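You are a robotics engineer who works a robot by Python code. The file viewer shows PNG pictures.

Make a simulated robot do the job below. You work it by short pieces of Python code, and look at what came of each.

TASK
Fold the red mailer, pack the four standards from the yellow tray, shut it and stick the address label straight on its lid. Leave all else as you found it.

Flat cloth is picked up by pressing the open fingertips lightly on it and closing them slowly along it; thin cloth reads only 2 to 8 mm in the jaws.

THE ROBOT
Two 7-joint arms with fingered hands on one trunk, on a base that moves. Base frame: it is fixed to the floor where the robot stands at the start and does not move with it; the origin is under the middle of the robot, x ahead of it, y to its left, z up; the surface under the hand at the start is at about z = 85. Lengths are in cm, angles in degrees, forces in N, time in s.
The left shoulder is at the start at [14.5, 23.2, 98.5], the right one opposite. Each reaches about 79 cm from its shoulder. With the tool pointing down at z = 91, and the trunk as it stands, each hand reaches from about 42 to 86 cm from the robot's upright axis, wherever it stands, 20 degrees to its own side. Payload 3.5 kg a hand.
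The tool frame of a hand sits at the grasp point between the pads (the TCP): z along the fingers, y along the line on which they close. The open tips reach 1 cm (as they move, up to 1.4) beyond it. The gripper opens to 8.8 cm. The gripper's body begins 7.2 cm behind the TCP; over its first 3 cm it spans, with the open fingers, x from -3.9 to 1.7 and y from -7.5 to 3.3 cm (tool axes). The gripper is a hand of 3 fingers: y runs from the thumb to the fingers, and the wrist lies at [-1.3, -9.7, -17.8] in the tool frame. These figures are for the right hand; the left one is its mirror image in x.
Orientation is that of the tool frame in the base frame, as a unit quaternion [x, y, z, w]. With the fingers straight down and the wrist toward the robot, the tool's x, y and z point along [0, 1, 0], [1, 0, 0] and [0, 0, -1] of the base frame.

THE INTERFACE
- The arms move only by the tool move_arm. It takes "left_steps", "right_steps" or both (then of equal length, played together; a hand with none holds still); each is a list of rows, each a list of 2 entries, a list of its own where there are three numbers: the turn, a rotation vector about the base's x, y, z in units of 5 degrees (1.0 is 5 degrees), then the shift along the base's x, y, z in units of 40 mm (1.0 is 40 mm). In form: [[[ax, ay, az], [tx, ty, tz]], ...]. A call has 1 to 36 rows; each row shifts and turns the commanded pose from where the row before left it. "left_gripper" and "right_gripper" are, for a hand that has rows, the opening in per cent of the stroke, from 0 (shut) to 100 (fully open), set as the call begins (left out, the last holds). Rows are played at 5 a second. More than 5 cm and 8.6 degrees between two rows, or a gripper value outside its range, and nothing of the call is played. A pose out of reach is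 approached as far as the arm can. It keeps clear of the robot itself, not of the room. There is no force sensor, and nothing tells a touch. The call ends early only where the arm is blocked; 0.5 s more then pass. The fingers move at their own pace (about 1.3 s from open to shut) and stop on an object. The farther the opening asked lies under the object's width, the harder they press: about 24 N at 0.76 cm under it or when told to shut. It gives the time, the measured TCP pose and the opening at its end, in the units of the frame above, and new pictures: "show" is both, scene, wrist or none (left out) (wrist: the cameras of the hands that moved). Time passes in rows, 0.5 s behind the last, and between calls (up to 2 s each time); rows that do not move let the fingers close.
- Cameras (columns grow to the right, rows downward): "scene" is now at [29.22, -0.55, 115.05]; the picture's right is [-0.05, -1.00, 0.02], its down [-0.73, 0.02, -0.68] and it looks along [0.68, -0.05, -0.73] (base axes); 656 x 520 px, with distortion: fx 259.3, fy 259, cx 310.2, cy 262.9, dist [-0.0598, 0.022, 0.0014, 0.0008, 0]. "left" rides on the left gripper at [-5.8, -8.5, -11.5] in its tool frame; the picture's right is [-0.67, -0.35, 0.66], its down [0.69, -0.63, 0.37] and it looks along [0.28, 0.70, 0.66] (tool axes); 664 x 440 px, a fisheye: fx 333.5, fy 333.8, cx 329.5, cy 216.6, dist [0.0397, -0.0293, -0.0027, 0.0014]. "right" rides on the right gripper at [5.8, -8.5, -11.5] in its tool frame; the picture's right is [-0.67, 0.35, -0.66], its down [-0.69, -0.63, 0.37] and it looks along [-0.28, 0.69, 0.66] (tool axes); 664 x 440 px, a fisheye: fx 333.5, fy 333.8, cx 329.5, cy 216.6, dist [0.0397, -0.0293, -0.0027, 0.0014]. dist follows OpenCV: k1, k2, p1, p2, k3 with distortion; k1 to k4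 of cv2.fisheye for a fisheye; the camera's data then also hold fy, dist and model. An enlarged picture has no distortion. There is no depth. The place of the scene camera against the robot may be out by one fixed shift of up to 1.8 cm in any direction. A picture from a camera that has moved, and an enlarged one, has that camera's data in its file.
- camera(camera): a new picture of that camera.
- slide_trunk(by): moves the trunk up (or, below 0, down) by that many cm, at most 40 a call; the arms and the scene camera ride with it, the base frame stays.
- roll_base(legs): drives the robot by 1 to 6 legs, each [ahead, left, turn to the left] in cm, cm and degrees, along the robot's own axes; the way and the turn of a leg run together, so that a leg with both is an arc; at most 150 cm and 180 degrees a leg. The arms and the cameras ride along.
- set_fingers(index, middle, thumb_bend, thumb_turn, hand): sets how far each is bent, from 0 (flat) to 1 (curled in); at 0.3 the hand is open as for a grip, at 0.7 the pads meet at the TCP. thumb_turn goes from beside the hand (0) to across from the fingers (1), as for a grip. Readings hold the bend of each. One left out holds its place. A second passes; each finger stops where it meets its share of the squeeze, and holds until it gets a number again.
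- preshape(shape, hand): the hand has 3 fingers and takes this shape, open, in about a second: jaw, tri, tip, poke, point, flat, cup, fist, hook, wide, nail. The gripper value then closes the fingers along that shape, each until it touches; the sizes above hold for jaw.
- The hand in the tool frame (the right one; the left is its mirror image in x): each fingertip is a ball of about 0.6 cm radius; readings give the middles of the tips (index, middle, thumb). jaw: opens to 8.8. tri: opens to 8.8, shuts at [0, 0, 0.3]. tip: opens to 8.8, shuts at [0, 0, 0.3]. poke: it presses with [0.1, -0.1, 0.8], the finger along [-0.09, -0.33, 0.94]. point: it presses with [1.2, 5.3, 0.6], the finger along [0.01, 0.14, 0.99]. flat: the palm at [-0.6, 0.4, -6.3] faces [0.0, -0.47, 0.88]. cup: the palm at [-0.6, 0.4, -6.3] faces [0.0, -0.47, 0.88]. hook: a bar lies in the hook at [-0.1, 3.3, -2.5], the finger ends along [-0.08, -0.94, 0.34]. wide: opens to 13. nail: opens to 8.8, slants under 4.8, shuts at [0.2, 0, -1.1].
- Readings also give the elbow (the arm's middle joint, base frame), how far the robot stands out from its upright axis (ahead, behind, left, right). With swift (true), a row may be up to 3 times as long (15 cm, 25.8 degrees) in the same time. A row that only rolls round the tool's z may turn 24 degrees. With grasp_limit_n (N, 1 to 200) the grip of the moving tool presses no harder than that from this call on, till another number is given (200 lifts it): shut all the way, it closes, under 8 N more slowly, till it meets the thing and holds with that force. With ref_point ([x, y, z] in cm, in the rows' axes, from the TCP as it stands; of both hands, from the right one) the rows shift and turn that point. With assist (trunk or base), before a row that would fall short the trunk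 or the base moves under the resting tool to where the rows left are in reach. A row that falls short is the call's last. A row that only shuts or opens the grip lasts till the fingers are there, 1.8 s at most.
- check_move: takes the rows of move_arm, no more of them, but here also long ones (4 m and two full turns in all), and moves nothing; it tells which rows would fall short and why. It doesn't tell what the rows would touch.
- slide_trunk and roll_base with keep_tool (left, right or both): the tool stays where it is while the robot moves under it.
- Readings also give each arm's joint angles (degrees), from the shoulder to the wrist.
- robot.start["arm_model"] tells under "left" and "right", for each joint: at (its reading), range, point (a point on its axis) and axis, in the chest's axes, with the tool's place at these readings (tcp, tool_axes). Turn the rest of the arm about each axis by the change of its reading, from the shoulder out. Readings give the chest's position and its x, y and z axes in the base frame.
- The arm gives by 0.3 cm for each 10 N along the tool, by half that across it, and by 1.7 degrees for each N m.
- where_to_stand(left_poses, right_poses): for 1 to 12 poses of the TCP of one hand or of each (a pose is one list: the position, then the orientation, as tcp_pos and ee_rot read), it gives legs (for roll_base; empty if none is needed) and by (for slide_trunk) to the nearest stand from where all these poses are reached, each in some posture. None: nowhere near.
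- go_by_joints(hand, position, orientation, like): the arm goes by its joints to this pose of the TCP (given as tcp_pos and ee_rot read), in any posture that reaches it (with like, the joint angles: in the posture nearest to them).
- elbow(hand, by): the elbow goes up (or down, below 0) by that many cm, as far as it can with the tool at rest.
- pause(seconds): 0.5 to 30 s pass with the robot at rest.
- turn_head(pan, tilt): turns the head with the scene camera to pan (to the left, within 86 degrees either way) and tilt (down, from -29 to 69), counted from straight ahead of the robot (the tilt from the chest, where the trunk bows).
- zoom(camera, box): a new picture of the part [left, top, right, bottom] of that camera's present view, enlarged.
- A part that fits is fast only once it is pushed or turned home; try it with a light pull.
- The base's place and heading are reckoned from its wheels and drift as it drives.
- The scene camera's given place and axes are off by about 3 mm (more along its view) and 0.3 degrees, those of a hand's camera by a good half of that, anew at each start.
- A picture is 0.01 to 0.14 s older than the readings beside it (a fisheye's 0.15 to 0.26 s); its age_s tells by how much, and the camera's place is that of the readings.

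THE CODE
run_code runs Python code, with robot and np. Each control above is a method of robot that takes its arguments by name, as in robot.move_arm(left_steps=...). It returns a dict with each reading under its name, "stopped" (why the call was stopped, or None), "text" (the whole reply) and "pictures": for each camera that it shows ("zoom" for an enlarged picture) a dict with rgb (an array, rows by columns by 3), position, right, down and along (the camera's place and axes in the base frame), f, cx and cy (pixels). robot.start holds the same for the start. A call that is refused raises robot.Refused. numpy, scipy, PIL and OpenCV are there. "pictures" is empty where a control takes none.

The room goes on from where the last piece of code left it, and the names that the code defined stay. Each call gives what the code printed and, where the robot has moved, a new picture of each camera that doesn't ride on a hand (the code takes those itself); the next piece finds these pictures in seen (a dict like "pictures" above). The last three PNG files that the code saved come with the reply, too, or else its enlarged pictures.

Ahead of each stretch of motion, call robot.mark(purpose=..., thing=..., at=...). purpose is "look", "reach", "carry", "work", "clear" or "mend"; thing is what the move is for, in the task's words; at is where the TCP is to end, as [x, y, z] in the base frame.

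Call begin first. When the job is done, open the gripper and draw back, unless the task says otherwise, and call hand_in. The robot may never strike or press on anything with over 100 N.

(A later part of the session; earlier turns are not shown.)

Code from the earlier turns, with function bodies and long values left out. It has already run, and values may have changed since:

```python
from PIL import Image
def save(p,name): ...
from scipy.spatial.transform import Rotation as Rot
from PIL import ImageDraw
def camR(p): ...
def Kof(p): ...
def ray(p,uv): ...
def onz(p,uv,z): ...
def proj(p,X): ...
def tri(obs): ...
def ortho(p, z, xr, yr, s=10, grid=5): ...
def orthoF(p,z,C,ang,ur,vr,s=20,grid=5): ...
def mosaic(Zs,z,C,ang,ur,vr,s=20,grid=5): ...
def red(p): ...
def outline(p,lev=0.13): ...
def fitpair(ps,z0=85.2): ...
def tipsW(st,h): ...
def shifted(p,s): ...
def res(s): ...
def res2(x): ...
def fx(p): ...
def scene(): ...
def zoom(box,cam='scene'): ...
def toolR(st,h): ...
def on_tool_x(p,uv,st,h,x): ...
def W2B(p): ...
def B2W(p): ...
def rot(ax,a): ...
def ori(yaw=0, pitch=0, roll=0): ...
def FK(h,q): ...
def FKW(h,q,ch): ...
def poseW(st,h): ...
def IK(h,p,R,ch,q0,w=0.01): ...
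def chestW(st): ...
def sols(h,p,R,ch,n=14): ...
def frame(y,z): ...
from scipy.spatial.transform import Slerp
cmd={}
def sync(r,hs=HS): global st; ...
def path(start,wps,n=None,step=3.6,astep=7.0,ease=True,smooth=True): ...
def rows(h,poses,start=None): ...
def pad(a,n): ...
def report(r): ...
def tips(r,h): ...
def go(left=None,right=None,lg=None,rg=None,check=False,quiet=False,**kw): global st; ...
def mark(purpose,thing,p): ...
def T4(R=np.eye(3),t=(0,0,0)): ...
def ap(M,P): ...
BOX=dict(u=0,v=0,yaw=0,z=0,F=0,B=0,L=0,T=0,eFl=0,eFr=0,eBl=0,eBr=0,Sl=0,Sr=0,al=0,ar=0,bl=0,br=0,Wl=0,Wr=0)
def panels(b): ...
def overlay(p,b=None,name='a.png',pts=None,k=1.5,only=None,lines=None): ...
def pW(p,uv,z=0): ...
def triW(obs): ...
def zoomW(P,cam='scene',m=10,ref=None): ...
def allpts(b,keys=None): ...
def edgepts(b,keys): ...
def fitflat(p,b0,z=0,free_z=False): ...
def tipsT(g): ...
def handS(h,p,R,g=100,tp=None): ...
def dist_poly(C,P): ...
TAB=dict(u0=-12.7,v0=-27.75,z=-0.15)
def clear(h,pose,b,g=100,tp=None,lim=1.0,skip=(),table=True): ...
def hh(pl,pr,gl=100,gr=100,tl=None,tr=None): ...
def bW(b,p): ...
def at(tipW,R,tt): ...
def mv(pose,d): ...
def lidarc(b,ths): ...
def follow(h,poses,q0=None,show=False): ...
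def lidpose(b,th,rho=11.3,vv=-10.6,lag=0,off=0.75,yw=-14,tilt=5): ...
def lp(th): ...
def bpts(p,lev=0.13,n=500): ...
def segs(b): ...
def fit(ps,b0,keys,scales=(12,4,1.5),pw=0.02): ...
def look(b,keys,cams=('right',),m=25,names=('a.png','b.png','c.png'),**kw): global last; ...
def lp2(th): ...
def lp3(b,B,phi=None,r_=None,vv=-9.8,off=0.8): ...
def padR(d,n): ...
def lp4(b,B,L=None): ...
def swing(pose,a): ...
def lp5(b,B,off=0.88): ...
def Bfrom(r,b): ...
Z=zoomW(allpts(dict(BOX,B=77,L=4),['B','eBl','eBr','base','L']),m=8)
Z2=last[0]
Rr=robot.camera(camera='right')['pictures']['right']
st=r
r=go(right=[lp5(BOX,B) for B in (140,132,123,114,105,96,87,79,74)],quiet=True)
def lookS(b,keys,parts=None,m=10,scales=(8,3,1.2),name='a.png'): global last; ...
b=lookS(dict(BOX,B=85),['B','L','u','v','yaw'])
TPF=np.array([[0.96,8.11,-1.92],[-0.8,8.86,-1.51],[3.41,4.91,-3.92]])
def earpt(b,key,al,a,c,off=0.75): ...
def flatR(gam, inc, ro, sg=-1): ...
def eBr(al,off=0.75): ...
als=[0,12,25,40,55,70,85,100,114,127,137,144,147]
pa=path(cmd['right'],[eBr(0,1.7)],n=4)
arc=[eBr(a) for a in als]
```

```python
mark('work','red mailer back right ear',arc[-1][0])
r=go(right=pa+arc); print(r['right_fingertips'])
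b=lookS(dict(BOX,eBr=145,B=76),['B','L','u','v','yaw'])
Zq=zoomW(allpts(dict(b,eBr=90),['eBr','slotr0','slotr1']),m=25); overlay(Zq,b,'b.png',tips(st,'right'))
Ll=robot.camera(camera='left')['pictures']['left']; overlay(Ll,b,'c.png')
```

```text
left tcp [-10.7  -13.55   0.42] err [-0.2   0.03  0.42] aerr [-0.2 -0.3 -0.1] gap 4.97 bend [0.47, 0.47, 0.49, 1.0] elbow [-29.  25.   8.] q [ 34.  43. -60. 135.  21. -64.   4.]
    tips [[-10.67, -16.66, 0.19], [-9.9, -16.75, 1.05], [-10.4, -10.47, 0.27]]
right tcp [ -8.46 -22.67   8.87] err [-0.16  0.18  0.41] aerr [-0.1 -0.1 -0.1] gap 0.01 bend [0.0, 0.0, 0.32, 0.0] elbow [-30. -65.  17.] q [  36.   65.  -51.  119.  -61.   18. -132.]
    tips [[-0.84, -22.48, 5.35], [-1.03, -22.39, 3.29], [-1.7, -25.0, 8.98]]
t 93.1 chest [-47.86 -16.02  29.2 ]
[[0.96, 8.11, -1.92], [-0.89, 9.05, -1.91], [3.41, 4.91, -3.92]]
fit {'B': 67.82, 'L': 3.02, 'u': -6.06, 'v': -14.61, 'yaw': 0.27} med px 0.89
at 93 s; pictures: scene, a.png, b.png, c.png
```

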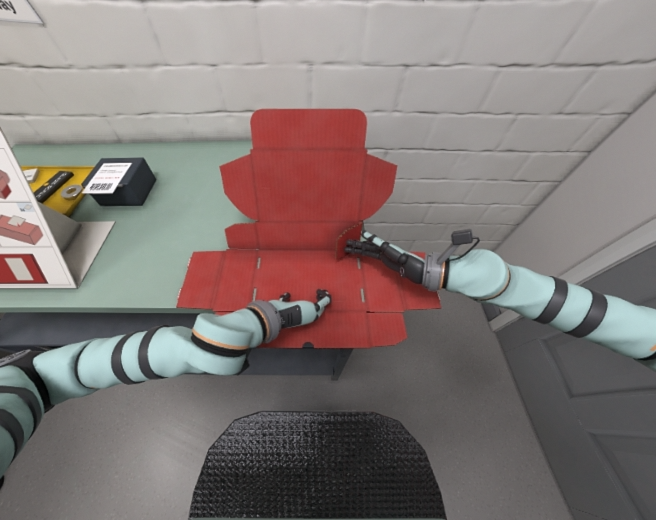

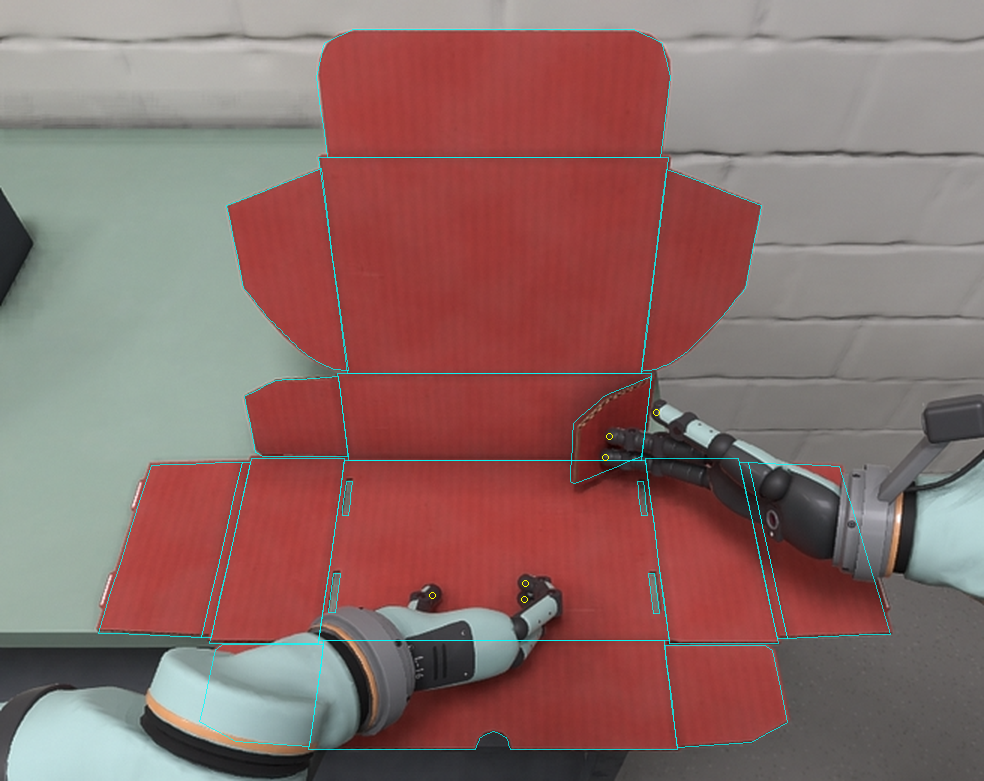

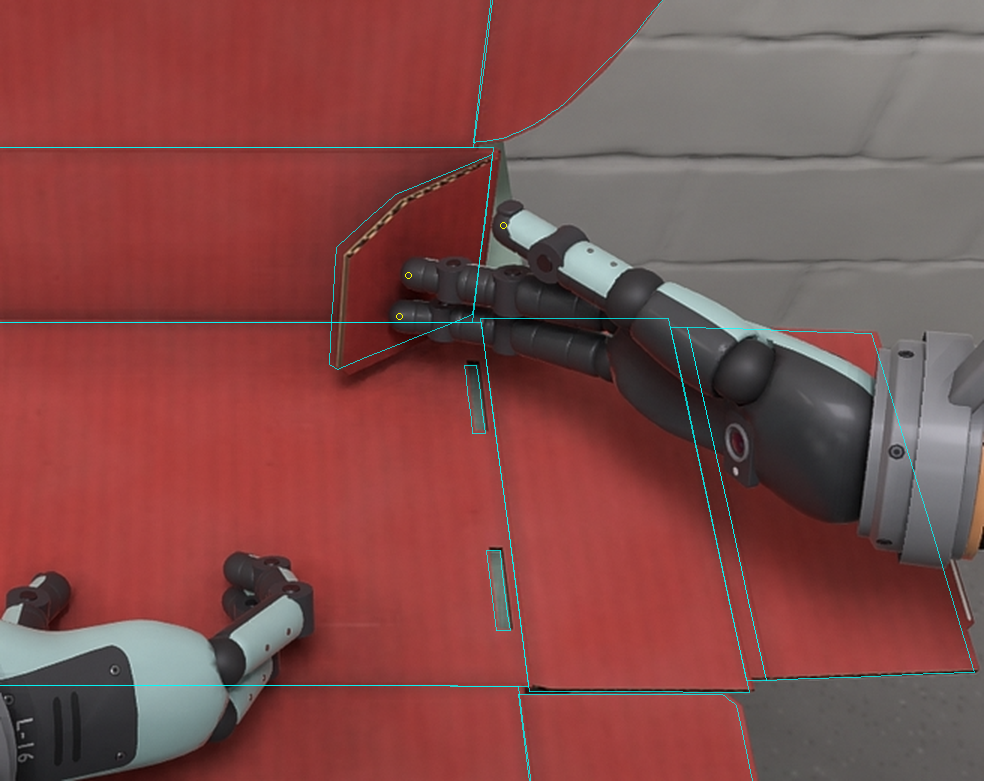

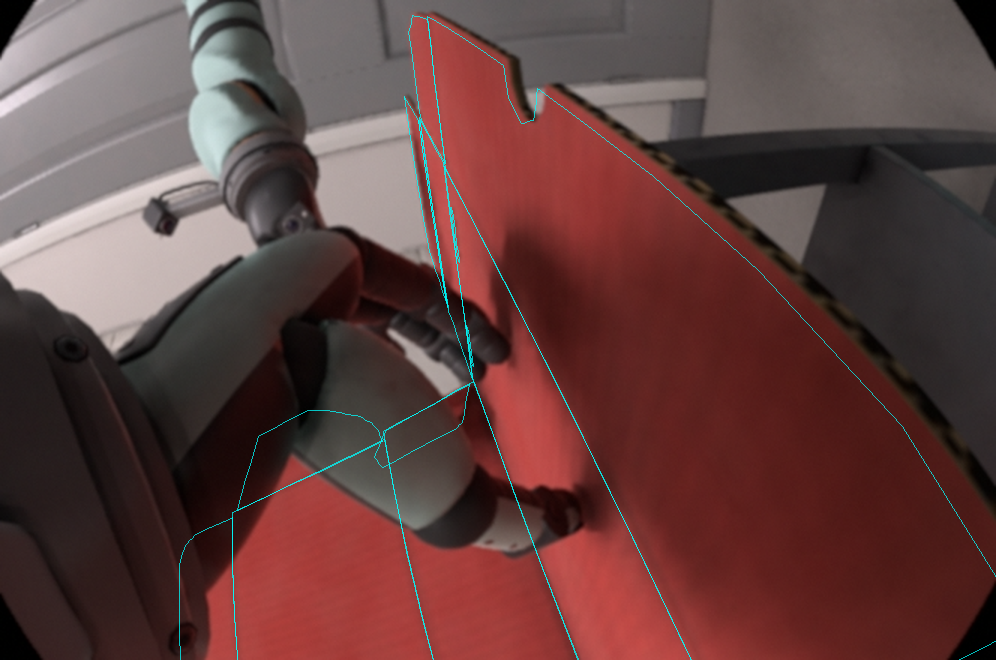

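```python
r=go(right=[eBr(151)],quiet=True)
r=robot.pause(seconds=4.5); st=r
pa=[eBr(a) for a in (146,134,120,105)]+[eBr(90,1.0),eBr(78,1.8),eBr(72,2.6)]
r=go(right=pa,quiet=True)
b=lookS(dict(BOX,eBr=85),['B','L','u','v','yaw'])
Zq=zoomW(allpts(dict(b,eBr=90),['eBr','slotr0','slotr1']),m=25); overlay(Zq,b,'b.png',tips(st,'right'))
```

```text
fit {'B': 64.2, 'L': 2.93, 'u': -6.08, 'v': -14.64, 'yaw': 0.32} med px 0.94
at 100 s; pictures: scene, a.png, b.png
```

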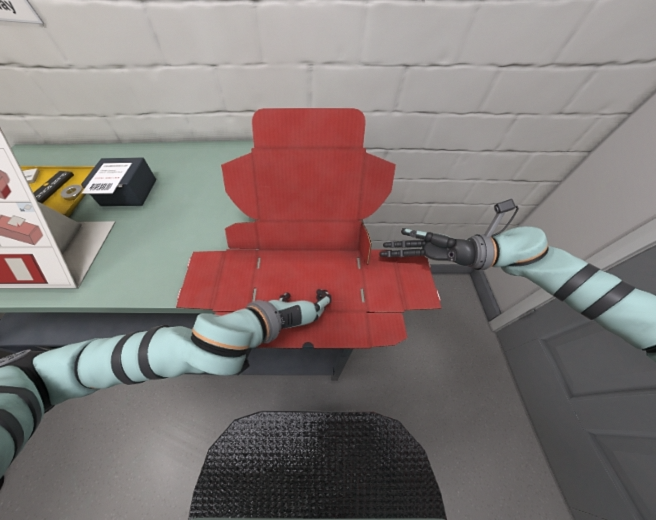

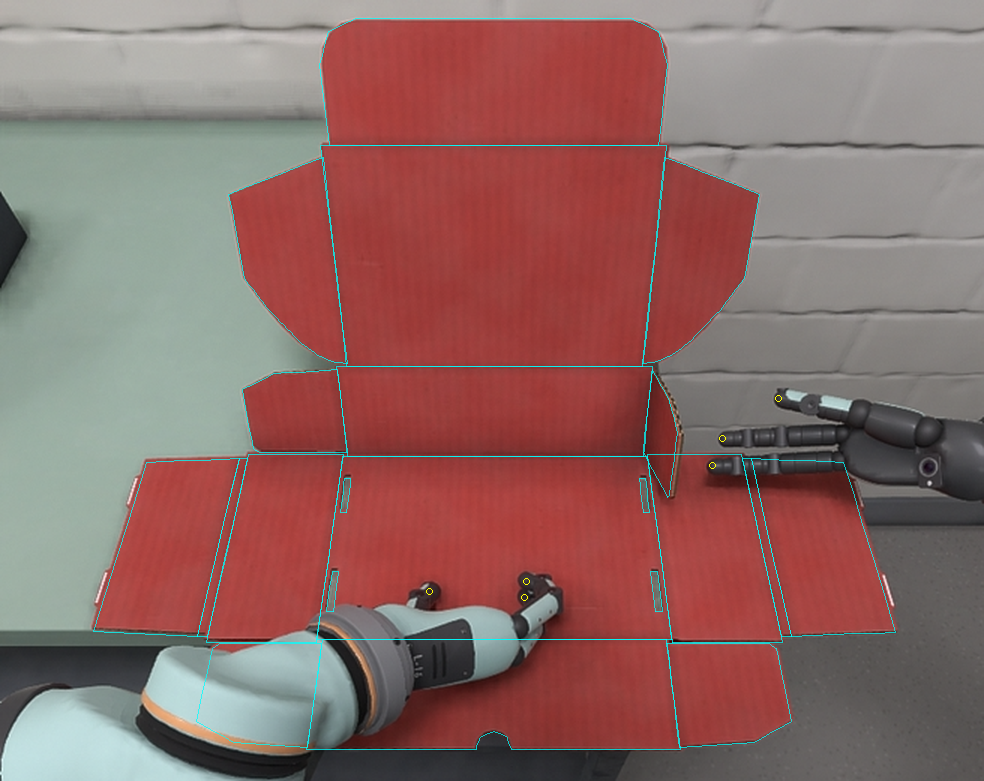

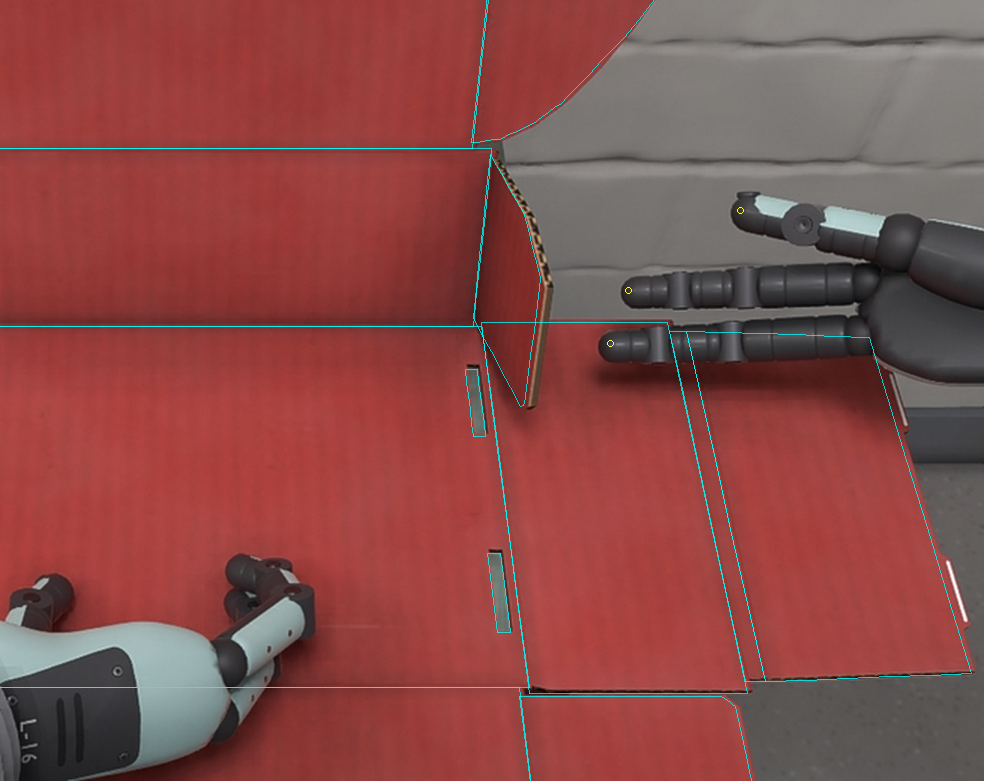

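```python
BOX.update(B=64,L=3,eBr=83)
def lp6(b,B,off=0.75,vv=-9.3):
    a=np.radians(B); w=np.array([np.sin(a),0,-np.cos(a)]); e=np.array([np.cos(a),0,np.sin(a)])
    R=rot('z',b['yaw'])@flatR(np.interp(B,[55,95],[-2,-6]),np.interp(B,[55,95],[8,12]),np.interp(B,[55,95],[10,15]))
    return at(bW(b,np.array([7.35,vv,0])+e*5.6+w*off),R,TPF[1])
pa=path(cmd['right'],[lp6(BOX,66,1.2,-14.2),lp6(BOX,64,1.5,-10.2),lp6(BOX,68)],n=7)
print([clear('right',p,BOX,tp=TPF,lim=.8) for p in pa])
arc=[lp6(BOX,B) for B in (76,84,90,93,93,93,93,93,93,93,93,93,88,80,72,66)]
t=robot.check_move(right_steps=rows('right',pa+arc))['text']; print(t)
if t.startswith('every'):
    mark('mend','red mailer back wall',lp6(BOX,93)[0])
    r=go(right=pa+arc,quiet=True)
    b=lookS(dict(BOX,B=75),['B','L','u','v','yaw']); print(Bfrom(r,BOX))
```

```text
[{}, {}, {}, {}, {}, {'mid/B': 0.7, 'mid/eBr': 0.7}, {'mid/B': -0.51, 'midtip/B': -0.31, 'mid/L': 0.65, 'mid/eBr': -0.49}]
every row is in reach
right fingertips at the last pose, as now bent (base frame): [[45.6, -29.4, 91.0], [44.2, -28.2, 90.2], [46.5, -33.5, 92.8]]
fit {'B': 79.72, 'L': 1.0, 'u': -6.05, 'v': -14.65, 'yaw': 0.1} med px 0.87
69.5419870463933
at 105 s; pictures: scene, a.png
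```

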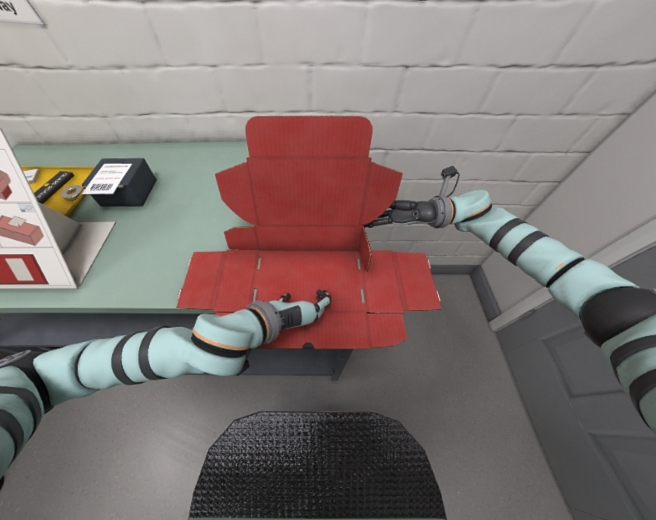

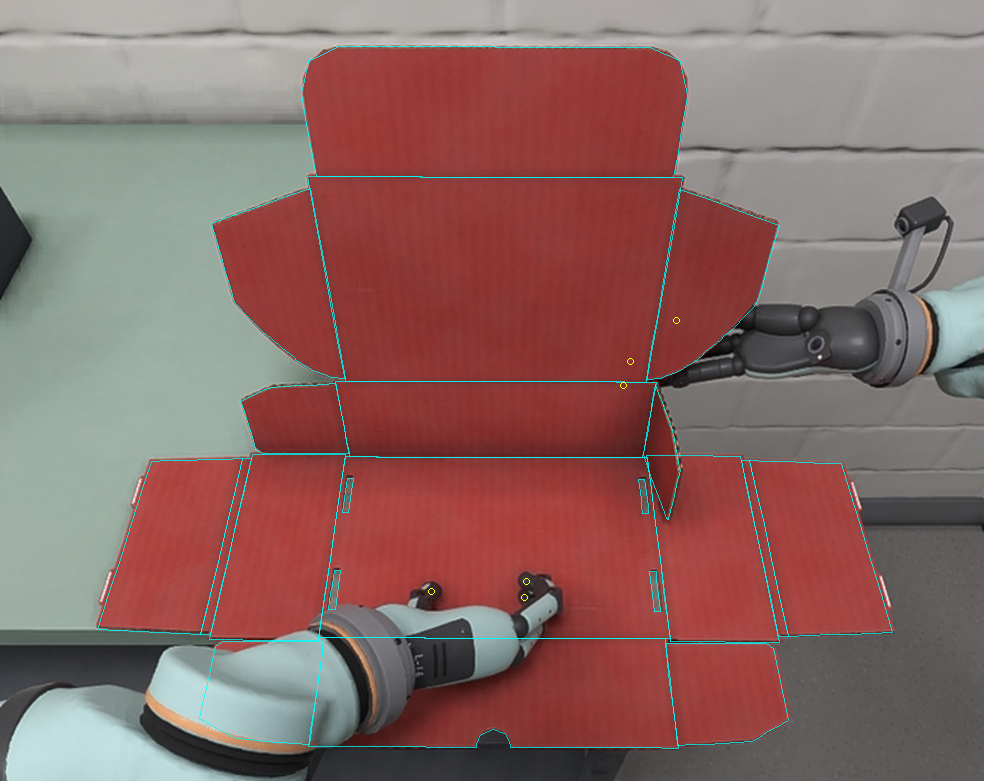

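```python
BOX.update(u=b['u'],v=b['v'],yaw=b['yaw'],B=80,L=1)
RL4=rot('u',-1.2)@rot('v',-8)@ori(-90)
hold5=(np.r_[bW(BOX,[2.0,3.4,0])[:2],0.0],RL4)
def fp(b,F,off=0.75,rho=5.5):
    a=np.radians(F); w=np.array([-np.sin(a),0,-np.cos(a)]); e=np.array([-np.cos(a),0,np.sin(a)])
    R=flatR(np.interp(F,[0,60,140],[40,36,34]),np.interp(F,[0,40,140],[0,5,24]),np.interp(F,[0,140],[85,70]))
    Q=TPF[:2]@R.T; k=np.argmin(Q@w)
    p=np.array([-7.35,0,0])+e*(rho-(Q@e).max())+w*(off-(Q@w).min()); p[1]=-6.0-Q[1,1]
    return bW(b,p),rot('z',b['yaw'])@R
Fs=[0,6,15,26,38,50,62,74,86,98,110,121,131,138,142]
for F in Fs[::2]:
    bb=dict(BOX,F=F,eFr=-np.interp(F,[120,140],[0,20]),eFl=-np.interp(F,[120,140],[0,20]))
    print(F,clear('right',fp(BOX,F),bb,tp=TPF,lim=1.0),clear('left',mv(hold5,[0,0,.7]),bb,70,skip=('base',),table=False,lim=1.5),hh(mv(hold5,[0,0,.7]),fp(BOX,F),70,100,None,TPF)[0])
c=cmd['right']; U0=fp(BOX,0,1.6)
def tipat(pb,R): return at(bW(BOX,pb),R,TPF[1])
Rm=lambda t: Slerp([0,1],Rot.from_matrix([c[1],U0[1]]))(t).as_matrix()
wp=[tipat([10.2,-14.6,5.2],Rm(0.03)),tipat([-3,-15,5],Rm(.5)),tipat([-15.2,-10.5,3.0],Rm(.92)),mv(U0,[-3.4,-2.6,-0.1]),U0]
pr=path(c,wp,n=18)
print([clear('right',p,BOX,tp=TPF,lim=.9) for p in pr])
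c2=cmd['left']; pl=path(c2,[(c2[0]+[0.6,0.2,2.0],c2[1]),mv(hold5,[-0.5,0,2.4]),hold5],n=11)
print([hh(a,p,70,100,None,TPF)[0] for a,p in zip(pad(pl,18),pr)])
arc=[fp(BOX,F) for F in Fs]
print([x[0].round() for x in follow('right',pr+arc)[3::4]])
go(pl,pr+arc,check=True)
```

```text
0 {'idx/F': 0.09, 'idxtip/F': 0.08} {} 14.1
15 {'idx/F': 0.16, 'idxtip/F': 0.08} {} 13.9
38 {'idx/F': 0.25, 'idxtip/F': 0.08} {} 13.1
62 {'idx/F': 0.31, 'idxtip/F': 0.08, 'midtip/F': 0.79} {} 11.6
86 {'idx/F': 0.36, 'idxtip/F': 0.08, 'mid/F': 0.57, 'midtip/F': 0.18} {} 9.8
110 {'idx/F': 0.94, 'idxtip/F': 0.62, 'mid/F': 0.5, 'midtip/F': 0.08} {} 8.5
131 {'mid/F': 0.51, 'midtip/F': 0.08} {} 7.4
142 {'mid/F': 0.5, 'midtip/F': 0.08} {} 6.9
[{}, {}, {}, {}, {}, {}, {}, {}, {}, {}, {}, {}, {}, {}, {'midtip/F': 0.85}, {}, {}, {'thtip/F': 0.82}]
[np.float64(15.2), np.float64(16.6), np.float64(16.3), np.float64(15.4), np.float64(14.2), np.float64(13.4), np.float64(13.4), np.float64(13.6), np.float64(14.2), np.float64(15.0), np.float64(16.1), np.float64(17.1), np.float64(17.8), np.float64(17.9), np.float64(18.2), np.float64(18.3), np.float64(16.2), np.float64(14.1)]
[array([  41.,   58.,  -41.,   80.,  -44.,   79., -145.]), array([   6.,   68.,  -23.,  119.,  -41.,   48., -158.]), array([ -30.,   39.,   -8.,  138.,  -79.,   50., -170.]), array([ -24.,   48.,  -38.,  135.,  -90.,   13., -170.]), array([ -18.,   42.,  -37.,  132.,  -90.,   16., -170.]), array([ -20.,   40.,  -28.,  136.,  -93.,   28., -163.]), array([ -10.,   37.,  -22.,  141., -123.,   44., -124.]), array([  -1.,   36.,  -20.,  140., -133.,   57., -110.])]
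33 rows: right hand would fall short: row 13, 14, 15, 16, 23, 24, 25, 26 (row 13: joint 7 at its end (1 is at the shoulder); short by 1.8 cm and 4.0 degrees; another posture of the arm reaches the last pose; with assist the robot looks for a place from which the rows are in reach)
left fingertips at the last pose, as now bent (base frame): [[40.1, -15.8, 85.5], [41.1, -16.4, 85.7], [43.0, -10.3, 85.6]]
right fingertips at the last pose, as now bent (base frame): [[31.9, -19.7, 90.6], [31.7, -19.3, 88.6], [30.0, -21.2, 94.5]]
at 105 s; pictures: scene
```

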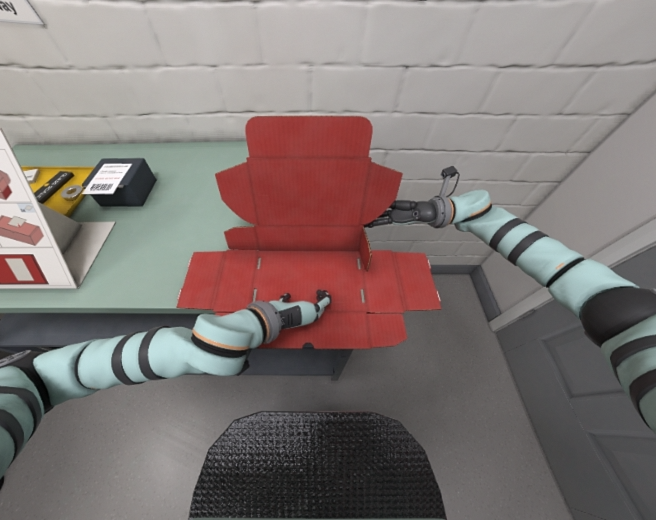

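```python
R_mid=rot('z',BOX['yaw'])@flatR(14,10,35)
wp=[tipat([10.2,-14.6,5.2],c[1]),tipat([0,-15.2,5.2],R_mid)]
pr=path(c,wp,n=8); print([clear('right',p,BOX,tp=TPF,lim=.9) for p in pr])
hov5=mv(hold5,[0,0,2.4]); pl=path(c2,[(c2[0]+[0.6,0.2,2.0],c2[1]),hov5],n=9)
t=robot.check_move(left_steps=rows('left',pl),right_steps=rows('right',pad(pr,9)))['text']; print(t)
if t.startswith('every'):
    mark('reach','red mailer front wall',U0[0])
    r=go(pl,pr,lg=70)
    offL=poseW(r,'left')[0]-cmd['left'][0]; offR=poseW(r,'right')[0]-cmd['right'][0]
    r=robot.roll_base(legs=[[-7,0,0]],keep_tool='left'); print(r['stopped']); st=r
    report(r); print(r['left_fingertips'],r['robot x, y, heading'])
    b=lookS(BOX,['B','L','u','v','yaw'])
```

```text
[{}, {}, {}, {}, {}, {}, {}, {}]
every row is in reach
left fingertips at the last pose, as now bent (base frame): [[40.1, -15.8, 87.9], [41.1, -16.4, 88.0], [43.0, -10.3, 87.9]]
right fingertips at the last pose, as now bent (base frame): [[33.2, -30.9, 92.1], [32.3, -29.5, 90.7], [32.4, -34.6, 94.7]]
left tcp [ -4.19 -11.09   2.58] err [-0.14  0.16  0.18] aerr [-0.   0.1  0. ] gap 6.24 bend [0.42, 0.42, 0.42, 0.99] elbow [-19.  25.  20.] q [ 63.  50. -59. 109.  98. -64. -10.]
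    tips [[-4.63, -14.75, 2.29], [-3.26, -14.8, 2.51], [-4.06, -7.44, 2.23]]
right tcp [-10.35 -33.14  12.26] err [0.02 0.14 0.2 ] aerr [-0.1  0.1 -0.2] gap 0.01 bend [0.0, 0.0, 0.32, 0.0] elbow [-37. -67.  16.] q [  15.   67.  -28.  110.  -36.   56. -152.]
    tips [[-4.86, -30.66, 6.42], [-6.1, -29.69, 5.23], [-4.09, -34.27, 9.0]]
t 108.2 chest [-47.7  -15.98  29.37]
None
left tcp [ -3.94 -10.79   2.41] err [0.12 0.46 0.01] aerr [-0.   0.1  0. ] gap 6.24 bend [0.42, 0.42, 0.42, 0.99] elbow [-24.  21.  20.] q [ 67.  43. -58.  90. 107. -67. -23.]
    tips [[-4.38, -14.45, 2.12], [-3.01, -14.5, 2.34], [-3.81, -7.14, 2.06]]
right tcp [-17.13 -33.21  12.32] err [-6.75  0.07  0.26] aerr [-0.1  0.1 -0.2] gap 0.01 bend [0.0, 0.0, 0.32, 0.0] elbow [-44. -67.  16.] q [  15.   67.  -28.  110.  -36.   56. -152.]
    tips [[-11.64, -30.73, 6.48], [-12.88, -29.76, 5.29], [-10.87, -34.34, 9.06]]
t 110.4 chest [-54.48 -16.14  29.32]
[[-0.49, 3.66, 0.3], [0.9, 3.71, 0.27], [0.09, -3.65, 0.29]] [-8.41, 2.73, -22.7]
fit {'B': 78.86, 'L': 2.22, 'u': -5.87, 'v': -14.58, 'yaw': 0.17} med px 1.08
at 110 s; pictures: scene, a.png
```

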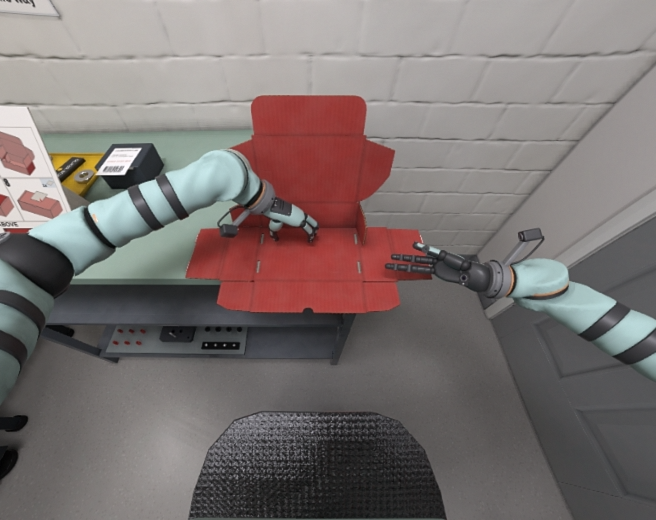

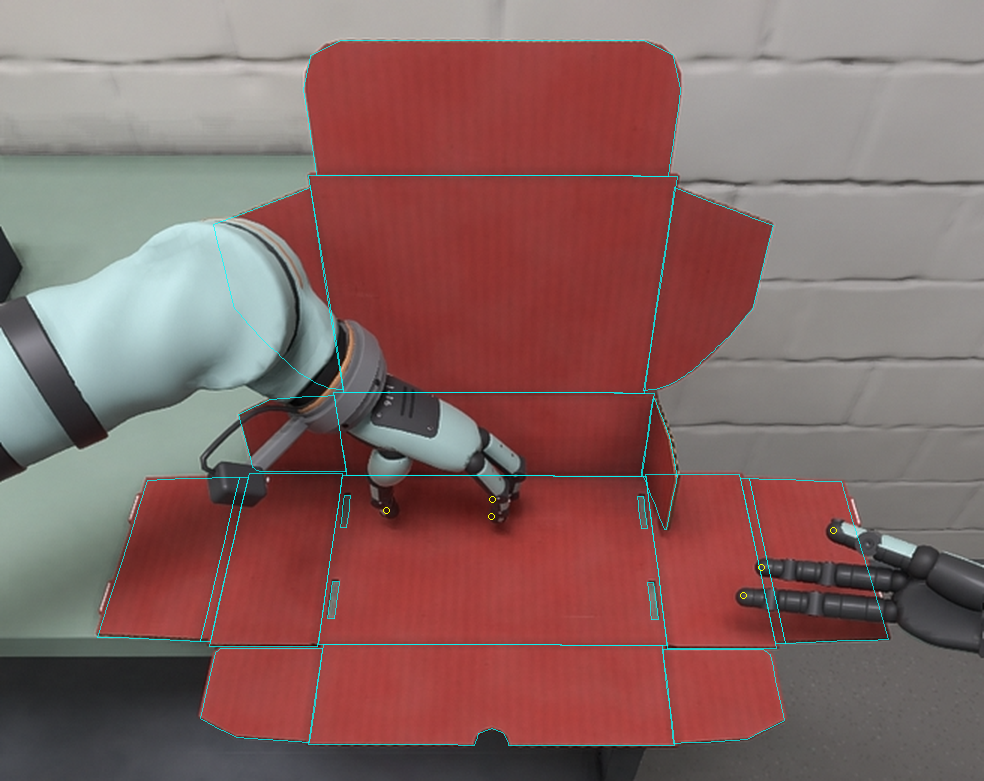

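```python
sync(st); BOX.update(u=b['u'],v=b['v'],yaw=b['yaw'],B=80,L=1); TAB.update(u0=-12.55,v0=-27.7)
hold5=mv(cmd['left'],[0,0,-2.1])
def fp(b,F,off=0.75,rho=5.5):
    a=np.radians(F); w=np.array([-np.sin(a),0,-np.cos(a)]); e=np.array([-np.cos(a),0,np.sin(a)])
    R=flatR(np.interp(F,[0,60,140],[44,38,34]),np.interp(F,[0,40,140],[2,7,24]),np.interp(F,[0,140],[68,66]))
    Q=TPF[:2]@R.T
    p=np.array([-7.35,0,0])+e*(rho-(Q@e).max())+w*(off-(Q@w).min()); p[1]=-6.0-Q[1,1]
    return bW(b,p),rot('z',b['yaw'])@R
for F in Fs[::2]:
    bb=dict(BOX,F=F,eFr=-np.interp(F,[120,140],[0,20]),eFl=-np.interp(F,[120,140],[0,20]))
    print(F,clear('right',fp(BOX,F),bb,tp=TPF,lim=1.0))
c=cmd['right']; U0=fp(BOX,0,1.5)
Rm=lambda t: Slerp([0,1],Rot.from_matrix([c[1],U0[1]]))(t).as_matrix()
wp=[tipat([-15.8,-11,2.8],Rm(.8)),mv(U0,[-3.6,-2.6,-0.1]),U0]
pr=path(c,wp,n=10)
print([clear('right',p,BOX,tp=TPF,lim=.9) for p in pr])
pl=path(cmd['left'],[hold5],n=3)
arc=[fp(BOX,F) for F in Fs]
print([x[0].round() for x in follow('right',pr+arc)[3::4]])
go(pl,pr+arc,check=True)
```

```text
0 {'idx/F': 0.06, 'idxtip/F': 0.08}
15 {'idx/F': 0.16, 'idxtip/F': 0.08}
38 {'idx/F': 0.26, 'idxtip/F': 0.08}
62 {'idx/F': 0.33, 'idxtip/F': 0.08}
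86 {'idx/F': 0.38, 'idxtip/F': 0.08, 'mid/F': 0.8, 'midtip/F': 0.4}
110 {'idx/F': 0.78, 'idxtip/F': 0.45, 'mid/F': 0.52, 'midtip/F': 0.08}
131 {'mid/F': 0.51, 'midtip/F': 0.08}
142 {'mid/F': 0.5, 'midtip/F': 0.08}
[{}, {}, {}, {}, {}, {}, {}, {}, {}, {'idx/F': 0.81, 'idxtip/F': 0.83, 'thtip/F': 0.7}]
[array([ -11.,   61.,  -22.,  133.,  -42.,   28., -166.]), array([ -27.,   23.,  -19.,  126.,  -90.,   42., -170.]), array([ -19.,   19.,  -21.,  122.,  -90.,   39., -170.]), array([ -13.,   25.,  -20.,  131., -109.,   42., -141.]), array([   0.,   28.,  -17.,  132., -125.,   54., -119.]), array([  10.,   30.,  -17.,  128., -129.,   62., -112.])]
25 rows: right hand would fall short: row 8 (row 8: joint 7 at its end (1 is at the shoulder); short by 3.1 cm and 4.0 degrees; another posture of the arm reaches the last pose; with assist the robot looks for a place from which the rows are in reach)
left fingertips at the last pose, as now bent (base frame): [[39.8, -16.2, 85.8], [41.1, -16.8, 86.0], [43.2, -9.6, 85.7]]
right fingertips at the last pose, as now bent (base frame): [[32.1, -19.8, 90.3], [31.7, -19.1, 88.4], [30.3, -21.4, 94.2]]
at 110 s; pictures: scene
```

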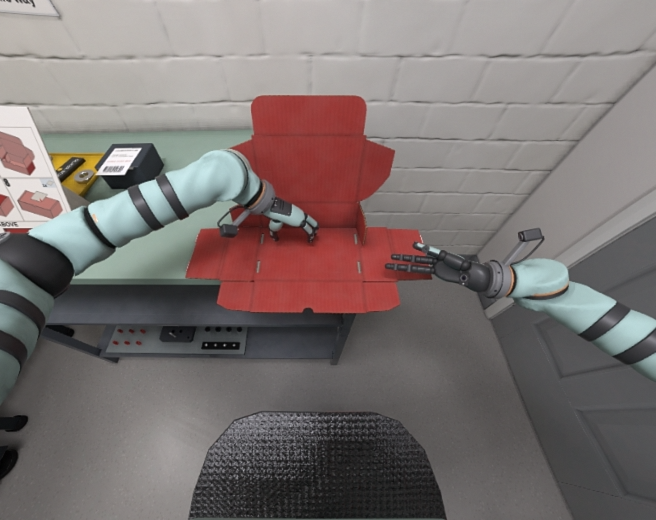

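```python
def fp(b,F,off=0.75,rho=None):
    rho=np.interp(F,[0,40],[5.7,5.4]) if rho is None else rho
    a=np.radians(F); w=np.array([-np.sin(a),0,-np.cos(a)]); e=np.array([-np.cos(a),0,np.sin(a)])
    R=flatR(np.interp(F,[0,60,140],[52,42,34]),np.interp(F,[0,40,140],[12,15,24]),np.interp(F,[0,140],[52,62]))
    Q=TPF[:2]@R.T
    p=np.array([-7.35,0,0])+e*(rho-(Q@e).max())+w*(off-(Q@w).min()); p[1]=-6.0-Q[1,1]
    return bW(b,p),rot('z',b['yaw'])@R
for F in (0,6,15,38,86,142):
    bb=dict(BOX,F=F,eFr=-np.interp(F,[120,140],[0,20]),eFl=-np.interp(F,[120,140],[0,20]))
    print(F,clear('right',fp(BOX,F),bb,tp=TPF,lim=1.0))
U0=fp(BOX,0,1.7)
wp=[tipat([-15.8,-10.3,2.6],Rm(.9)),mv(U0,[-3.2,-2.0,0.2]),U0]
pr=path(c,wp,n=10)
print([clear('right',p,BOX,tp=TPF,lim=.9) for p in pr])
arc=[fp(BOX,F) for F in Fs]
print([x[0].round() for x in follow('right',pr+arc)[3::4]])
go(pl,pr+arc,check=True)
```

```text
0 {'idx/F': -0.23, 'idxtip/F': 0.08}
6 {'idx/F': -0.1, 'idxtip/F': 0.08}
15 {'idx/F': 0.08, 'idxtip/F': 0.08}
38 {'idx/F': 0.22, 'idxtip/F': 0.08}
86 {'idx/F': 0.4, 'idxtip/F': 0.08, 'midtip/F': 0.62}
142 {'mid/F': 0.5, 'midtip/F': 0.08}
[{}, {}, {}, {}, {}, {}, {}, {}, {}, {'idx/F': 0.66, 'thtip/F': 0.73}]
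[array([  -8.,   66.,  -27.,  139.,  -37.,   12., -150.]), array([ -17.,   42.,  -40.,  133.,  -47.,   -3., -170.]), array([  -4.,   44.,  -48.,  133.,  -38.,  -15., -168.]), array([  14.,   58.,  -54.,  139.,  -20.,  -22., -166.]), array([  34.,   67.,  -62.,  137.,   -7.,  -18., -166.]), array([  49.,   69.,  -71.,  130.,   -2.,  -11., -169.])]
25 rows: every row is in reach
left fingertips at the last pose, as now bent (base frame): [[39.8, -16.2, 85.8], [41.1, -16.8, 86.0], [43.2, -9.6, 85.7]]
right fingertips at the last pose, as now bent (base frame): [[32.1, -19.9, 90.2], [31.6, -19.0, 88.3], [30.3, -21.6, 94.0]]
at 110 s; pictures: scene
```

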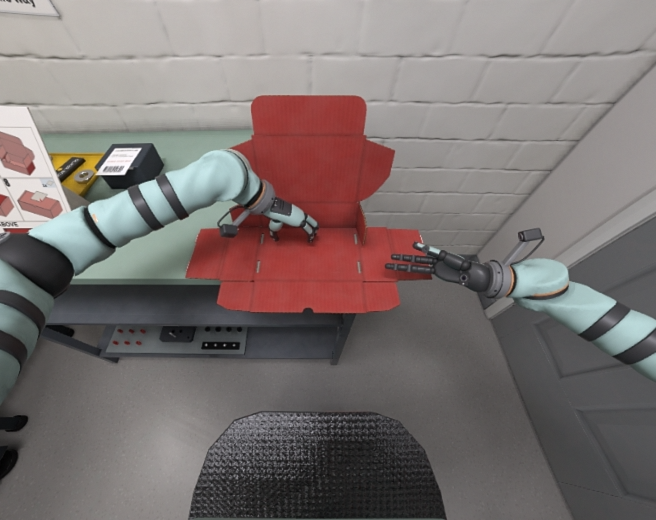

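```python
mark('work','red mailer front wall',arc[-1][0])
r=go(pl,pr+arc[:8])
b=lookS(dict(BOX,F=74),['F','B','u','v','yaw'])
```

```text
left tcp [ -3.96 -11.04   1.04] err [-0.02 -0.26  0.73] aerr [ 0.2 -0.2  0.4] gap 6.18 bend [0.42, 0.43, 0.41, 1.0] elbow [-24.  21.  20.] q [ 66.  42. -58.  89. 106. -66. -25.]
    tips [[-4.29, -14.77, 0.73], [-2.95, -14.64, 0.9], [-3.73, -7.26, 0.73]]
right tcp [-22.8  -20.01   8.8 ] err [-0.27 -0.04 -0.14] aerr [-0.1  0.9 -0.5] gap 8.08 bend [0.0, 0.0, 0.32, 0.0] elbow [-39. -65.  16.] q [  29.   66.  -64.  140.  -21.  -24. -153.]
    tips [[-15.98, -21.71, 4.22], [-16.28, -20.6, 2.75], [-16.95, -24.04, 7.94]]
t 114.4 chest [-54.6  -16.11  29.32]
fit {'F': 58.11, 'B': 72.66, 'u': -5.25, 'v': -14.74, 'yaw': 2.78} med px 1.35
at 114 s; pictures: scene, a.png
```

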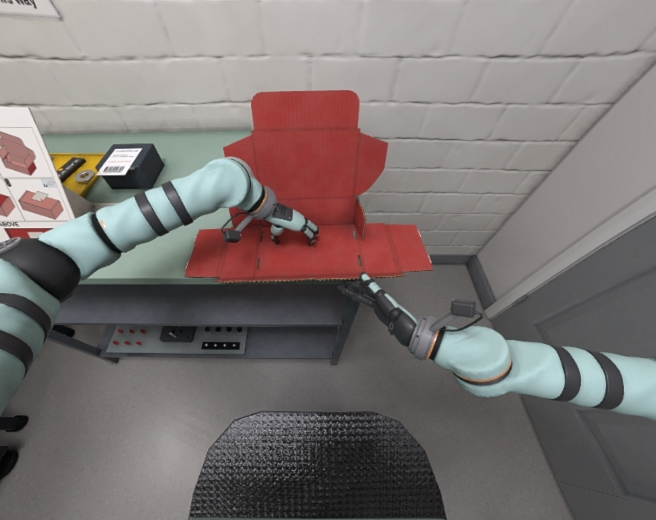

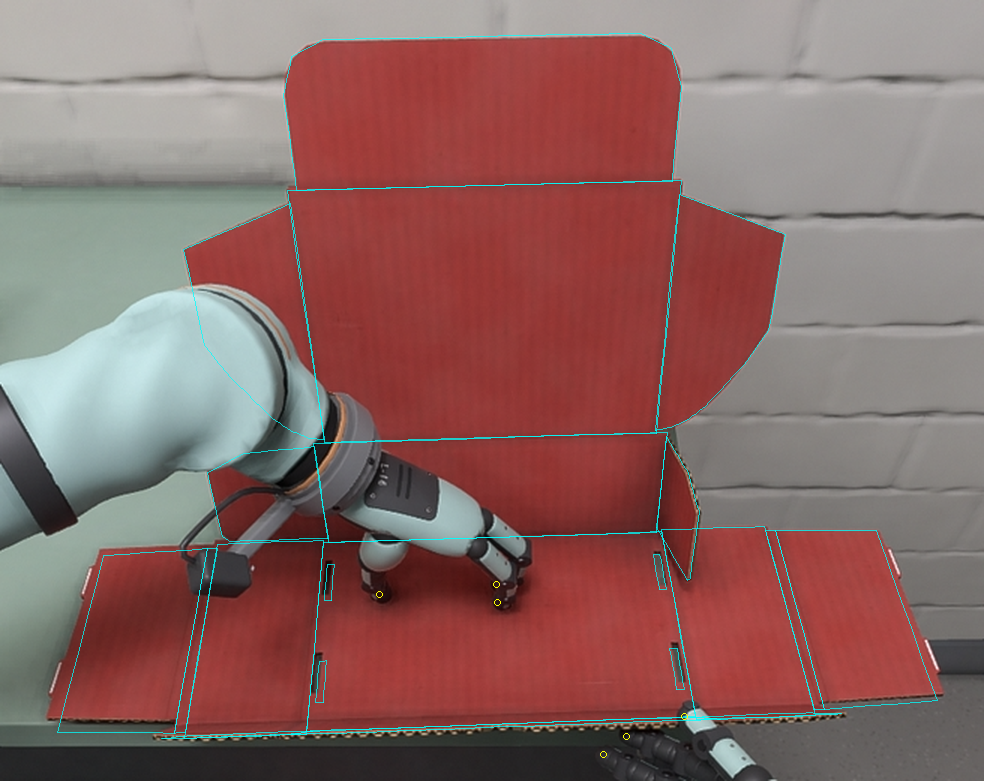

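```python
import inspect
_panels=panels
def panels(b):
    out=_panels(b)
    if b.get('pit',0) or b.get('rol',0):
        Rz=rot('z',b['yaw']); piv=bW(b,[7.35,0,0]); R=Rz@rot('v',b.get('pit',0))@rot('u',b.get('rol',0))@Rz.T
        out={k:(P-piv)@R.T+piv for k,P in out.items()}
    return out
Z=last[0]; Rr=robot.camera(camera='right')['pictures']['right']
b=fit([Z,Rr],dict(b,pit=4,rol=0,B=78),['F','B','u','v','yaw','pit','rol'],scales=(6,3,1.2))
overlay(Z,b,'a.png'); overlay(Rr,b,'b.png'); print(st['left_fingertips'],st['right_fingertips'])
```

```text
fit {'F': 59.71, 'B': 75.0, 'u': -5.58, 'v': -14.62, 'yaw': 2.22, 'pit': 4.25, 'rol': -0.18} med px 3.58
[[-0.4, 3.72, 0.32], [0.95, 3.6, 0.34], [0.22, -3.79, 0.28]] [[0.68, 8.05, -2.22], [-0.83, 8.76, -1.39], [3.41, 4.91, -3.92]]
at 114 s; pictures: a.png, b.png
```

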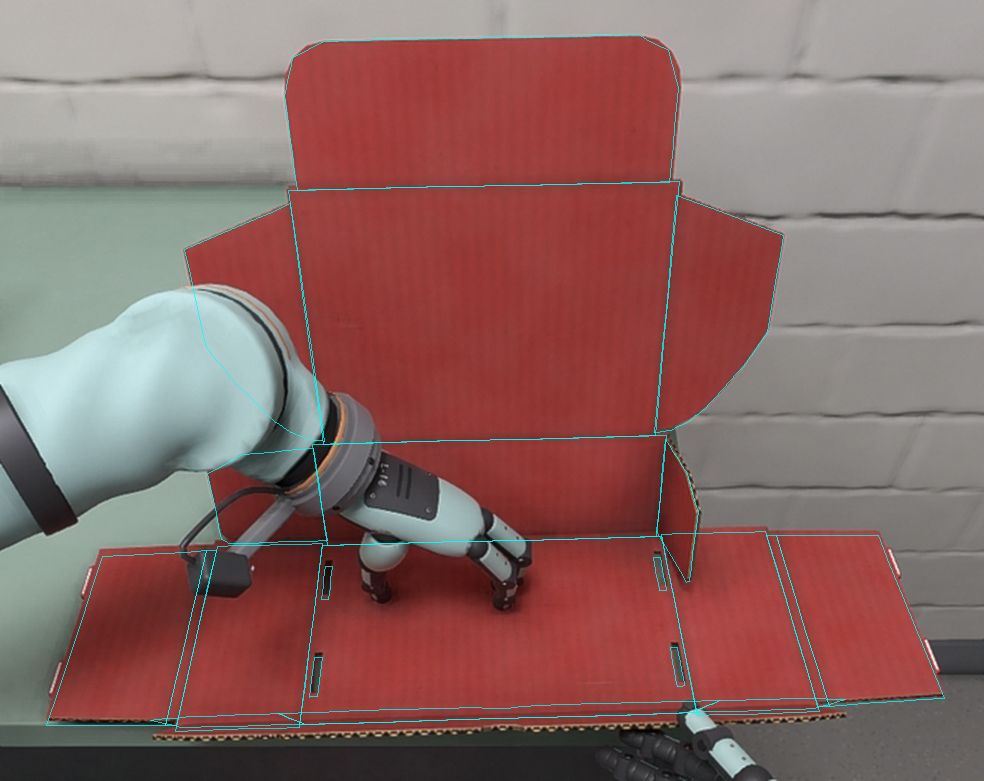

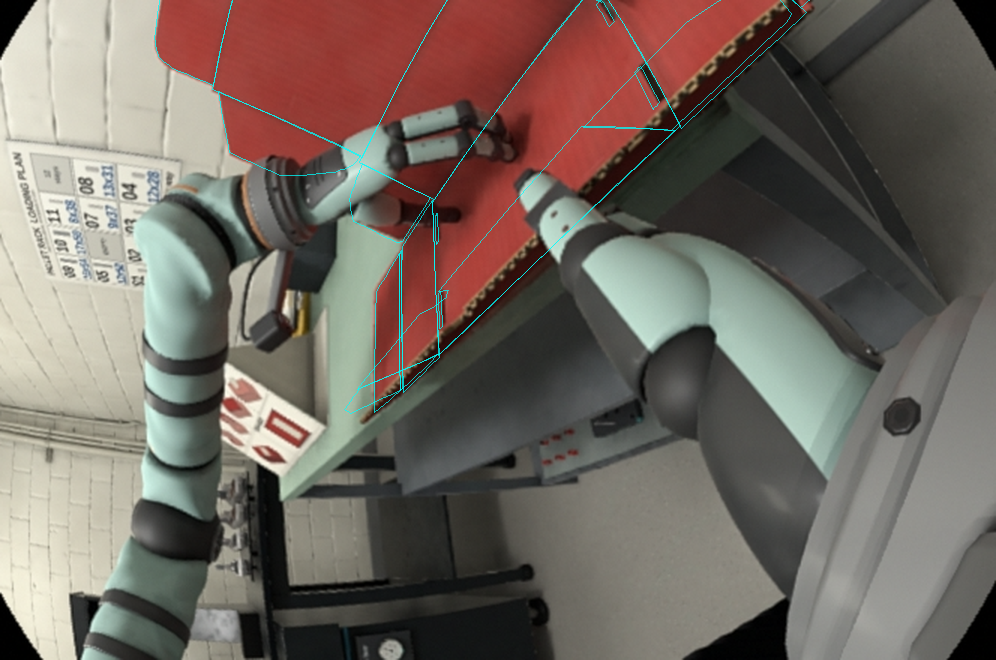

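```python
BOX.update(u=-5.6,v=-14.65,yaw=2.0)
def fp2(b,F,vv):
    p=fp(b,F); return mv(p,rot('z',b['yaw'])@np.array([0,vv+6.0,0]))
Fs2=[72,74,79,85,91,97,104,111]
arc=[fp2(BOX,F,np.interp(F,[72,97],[-5.6,-0.5])) for F in Fs2]
pl=path(cmd['left'],[mv(cmd['left'],[0,0,-0.35])],n=2)
t=robot.check_move(right_steps=rows('right',arc+[fp2(BOX,F,-0.5) for F in (120,130,140,144)]))['text']; print(t)
if t.startswith('every'):
    r=go(pl,arc); print(st['left_fingertips'],st['right_fingertips'])
    b=lookS(dict(BOX,F=105,B=78),['F','B','u','v','yaw'])
```

```text
every row is in reach
right fingertips at the last pose, as now bent (base frame): [[34.3, -15.3, 89.9], [34.1, -14.3, 88.2], [32.8, -16.9, 93.9]]
left tcp [ -4.08 -11.09   0.67] err [-0.14 -0.31  0.71] aerr [ 0.  -0.2  0.1] gap 6.15 bend [0.42, 0.43, 0.42, 1.0] elbow [-24.  21.  19.] q [ 65.  42. -58.  89. 106. -65. -26.]
    tips [[-4.44, -14.73, 0.3], [-3.08, -14.7, 0.54], [-3.64, -7.4, 0.42]]
right tcp [-19.42 -14.97   9.39] err [-0.3   0.1   0.12] aerr [-0.2  0.  -0.2] gap 8.08 bend [0.04, 0.0, 0.32, 0.0] elbow [-31. -62.  20.] q [  55.   61.  -79.  133.  -13.  -26. -150.]
    tips [[-12.24, -15.73, 5.97], [-12.76, -15.26, 3.34], [-13.13, -18.33, 8.89]]
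t 116.5 chest [-54.76 -16.05  29.3 ]
[[-0.43, 3.63, 0.39], [0.95, 3.6, 0.34], [0.42, -3.7, 0.23]] [[1.52, 7.66, -1.69], [-0.92, 8.84, -1.44], [3.41, 4.91, -3.92]]
fit {'F': 79.85, 'B': 76.25, 'u': -4.26, 'v': -14.75, 'yaw': 7.24} med px 1.52
at 117 s; pictures: scene, a.png
```

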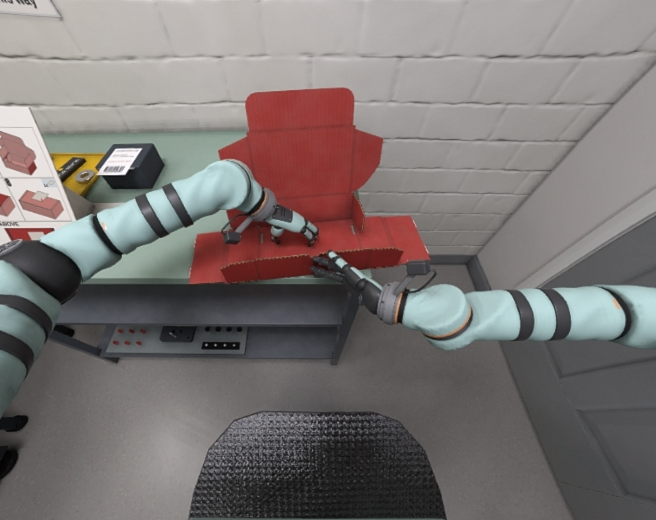

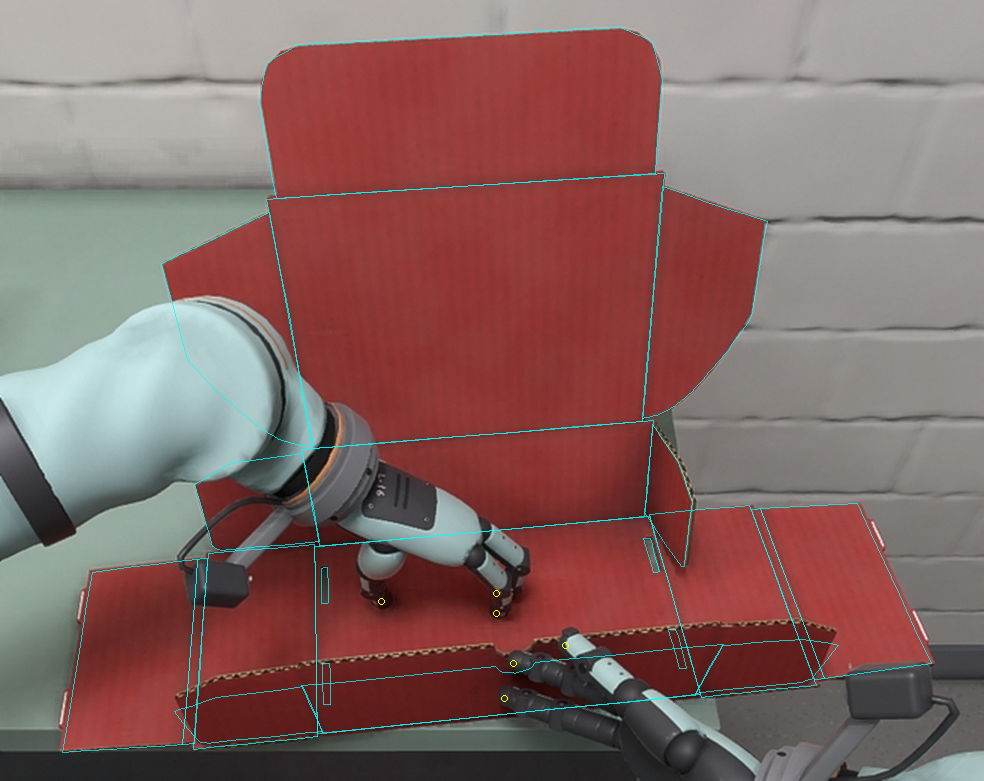

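```python
BOX.update(u=b['u'],v=b['v'],yaw=b['yaw'],B=78,F=95)
Zq=zoomW(allpts(BOX,['F','eFl','eFr','base']),m=8)
def multi(p,bs,name,only=None,k=1.5):
    a=np.asarray(p['rgb']).astype(np.uint8); im=Image.fromarray(a).resize((int(a.shape[1]*k),int(a.shape[0]*k)),Image.LANCZOS); d=ImageDraw.Draw(im,'RGBA')
    for b_,col in zip(bs,[(0,255,255,200),(255,255,0,200),(0,255,0,200)]):
        for n,P in panels(b_).items():
            if only is None or n in only:
                Q=np.vstack([P,P[:1]]); Q=np.concatenate([np.linspace(Q[i],Q[i+1],5) for i in range(len(Q)-1)]); uv=(proj(p,W2B(Q))+.5)*k-.5
                if (np.abs(uv)<6000).all(): d.line([tuple(x) for x in uv],fill=col,width=1)
    im.save(name)
multi(Zq,[dict(BOX,F=90),dict(BOX,F=100)],'a.png',only=['F','eFl','eFr','slotl1','slotr1'])
Rr=robot.camera(camera='right')['pictures']['right']; save(Rr,'b.png')
def inbox(P,b): return (np.array(P)-[b['u'],b['v'],b['z']])@rot('z',b['yaw'])
print(inbox(tips(st,'right'),BOX),inbox(tips(st,'left'),BOX))
```

```text
[[-8.04  0.03  6.24]
 [-8.5   0.57  3.61]
 [-9.25 -2.43  9.16]] [[-0.18  0.04  0.57]
 [ 1.18 -0.1   0.81]
 [ 1.54  7.21  0.69]]
at 117 s; pictures: a.png, b.png
```

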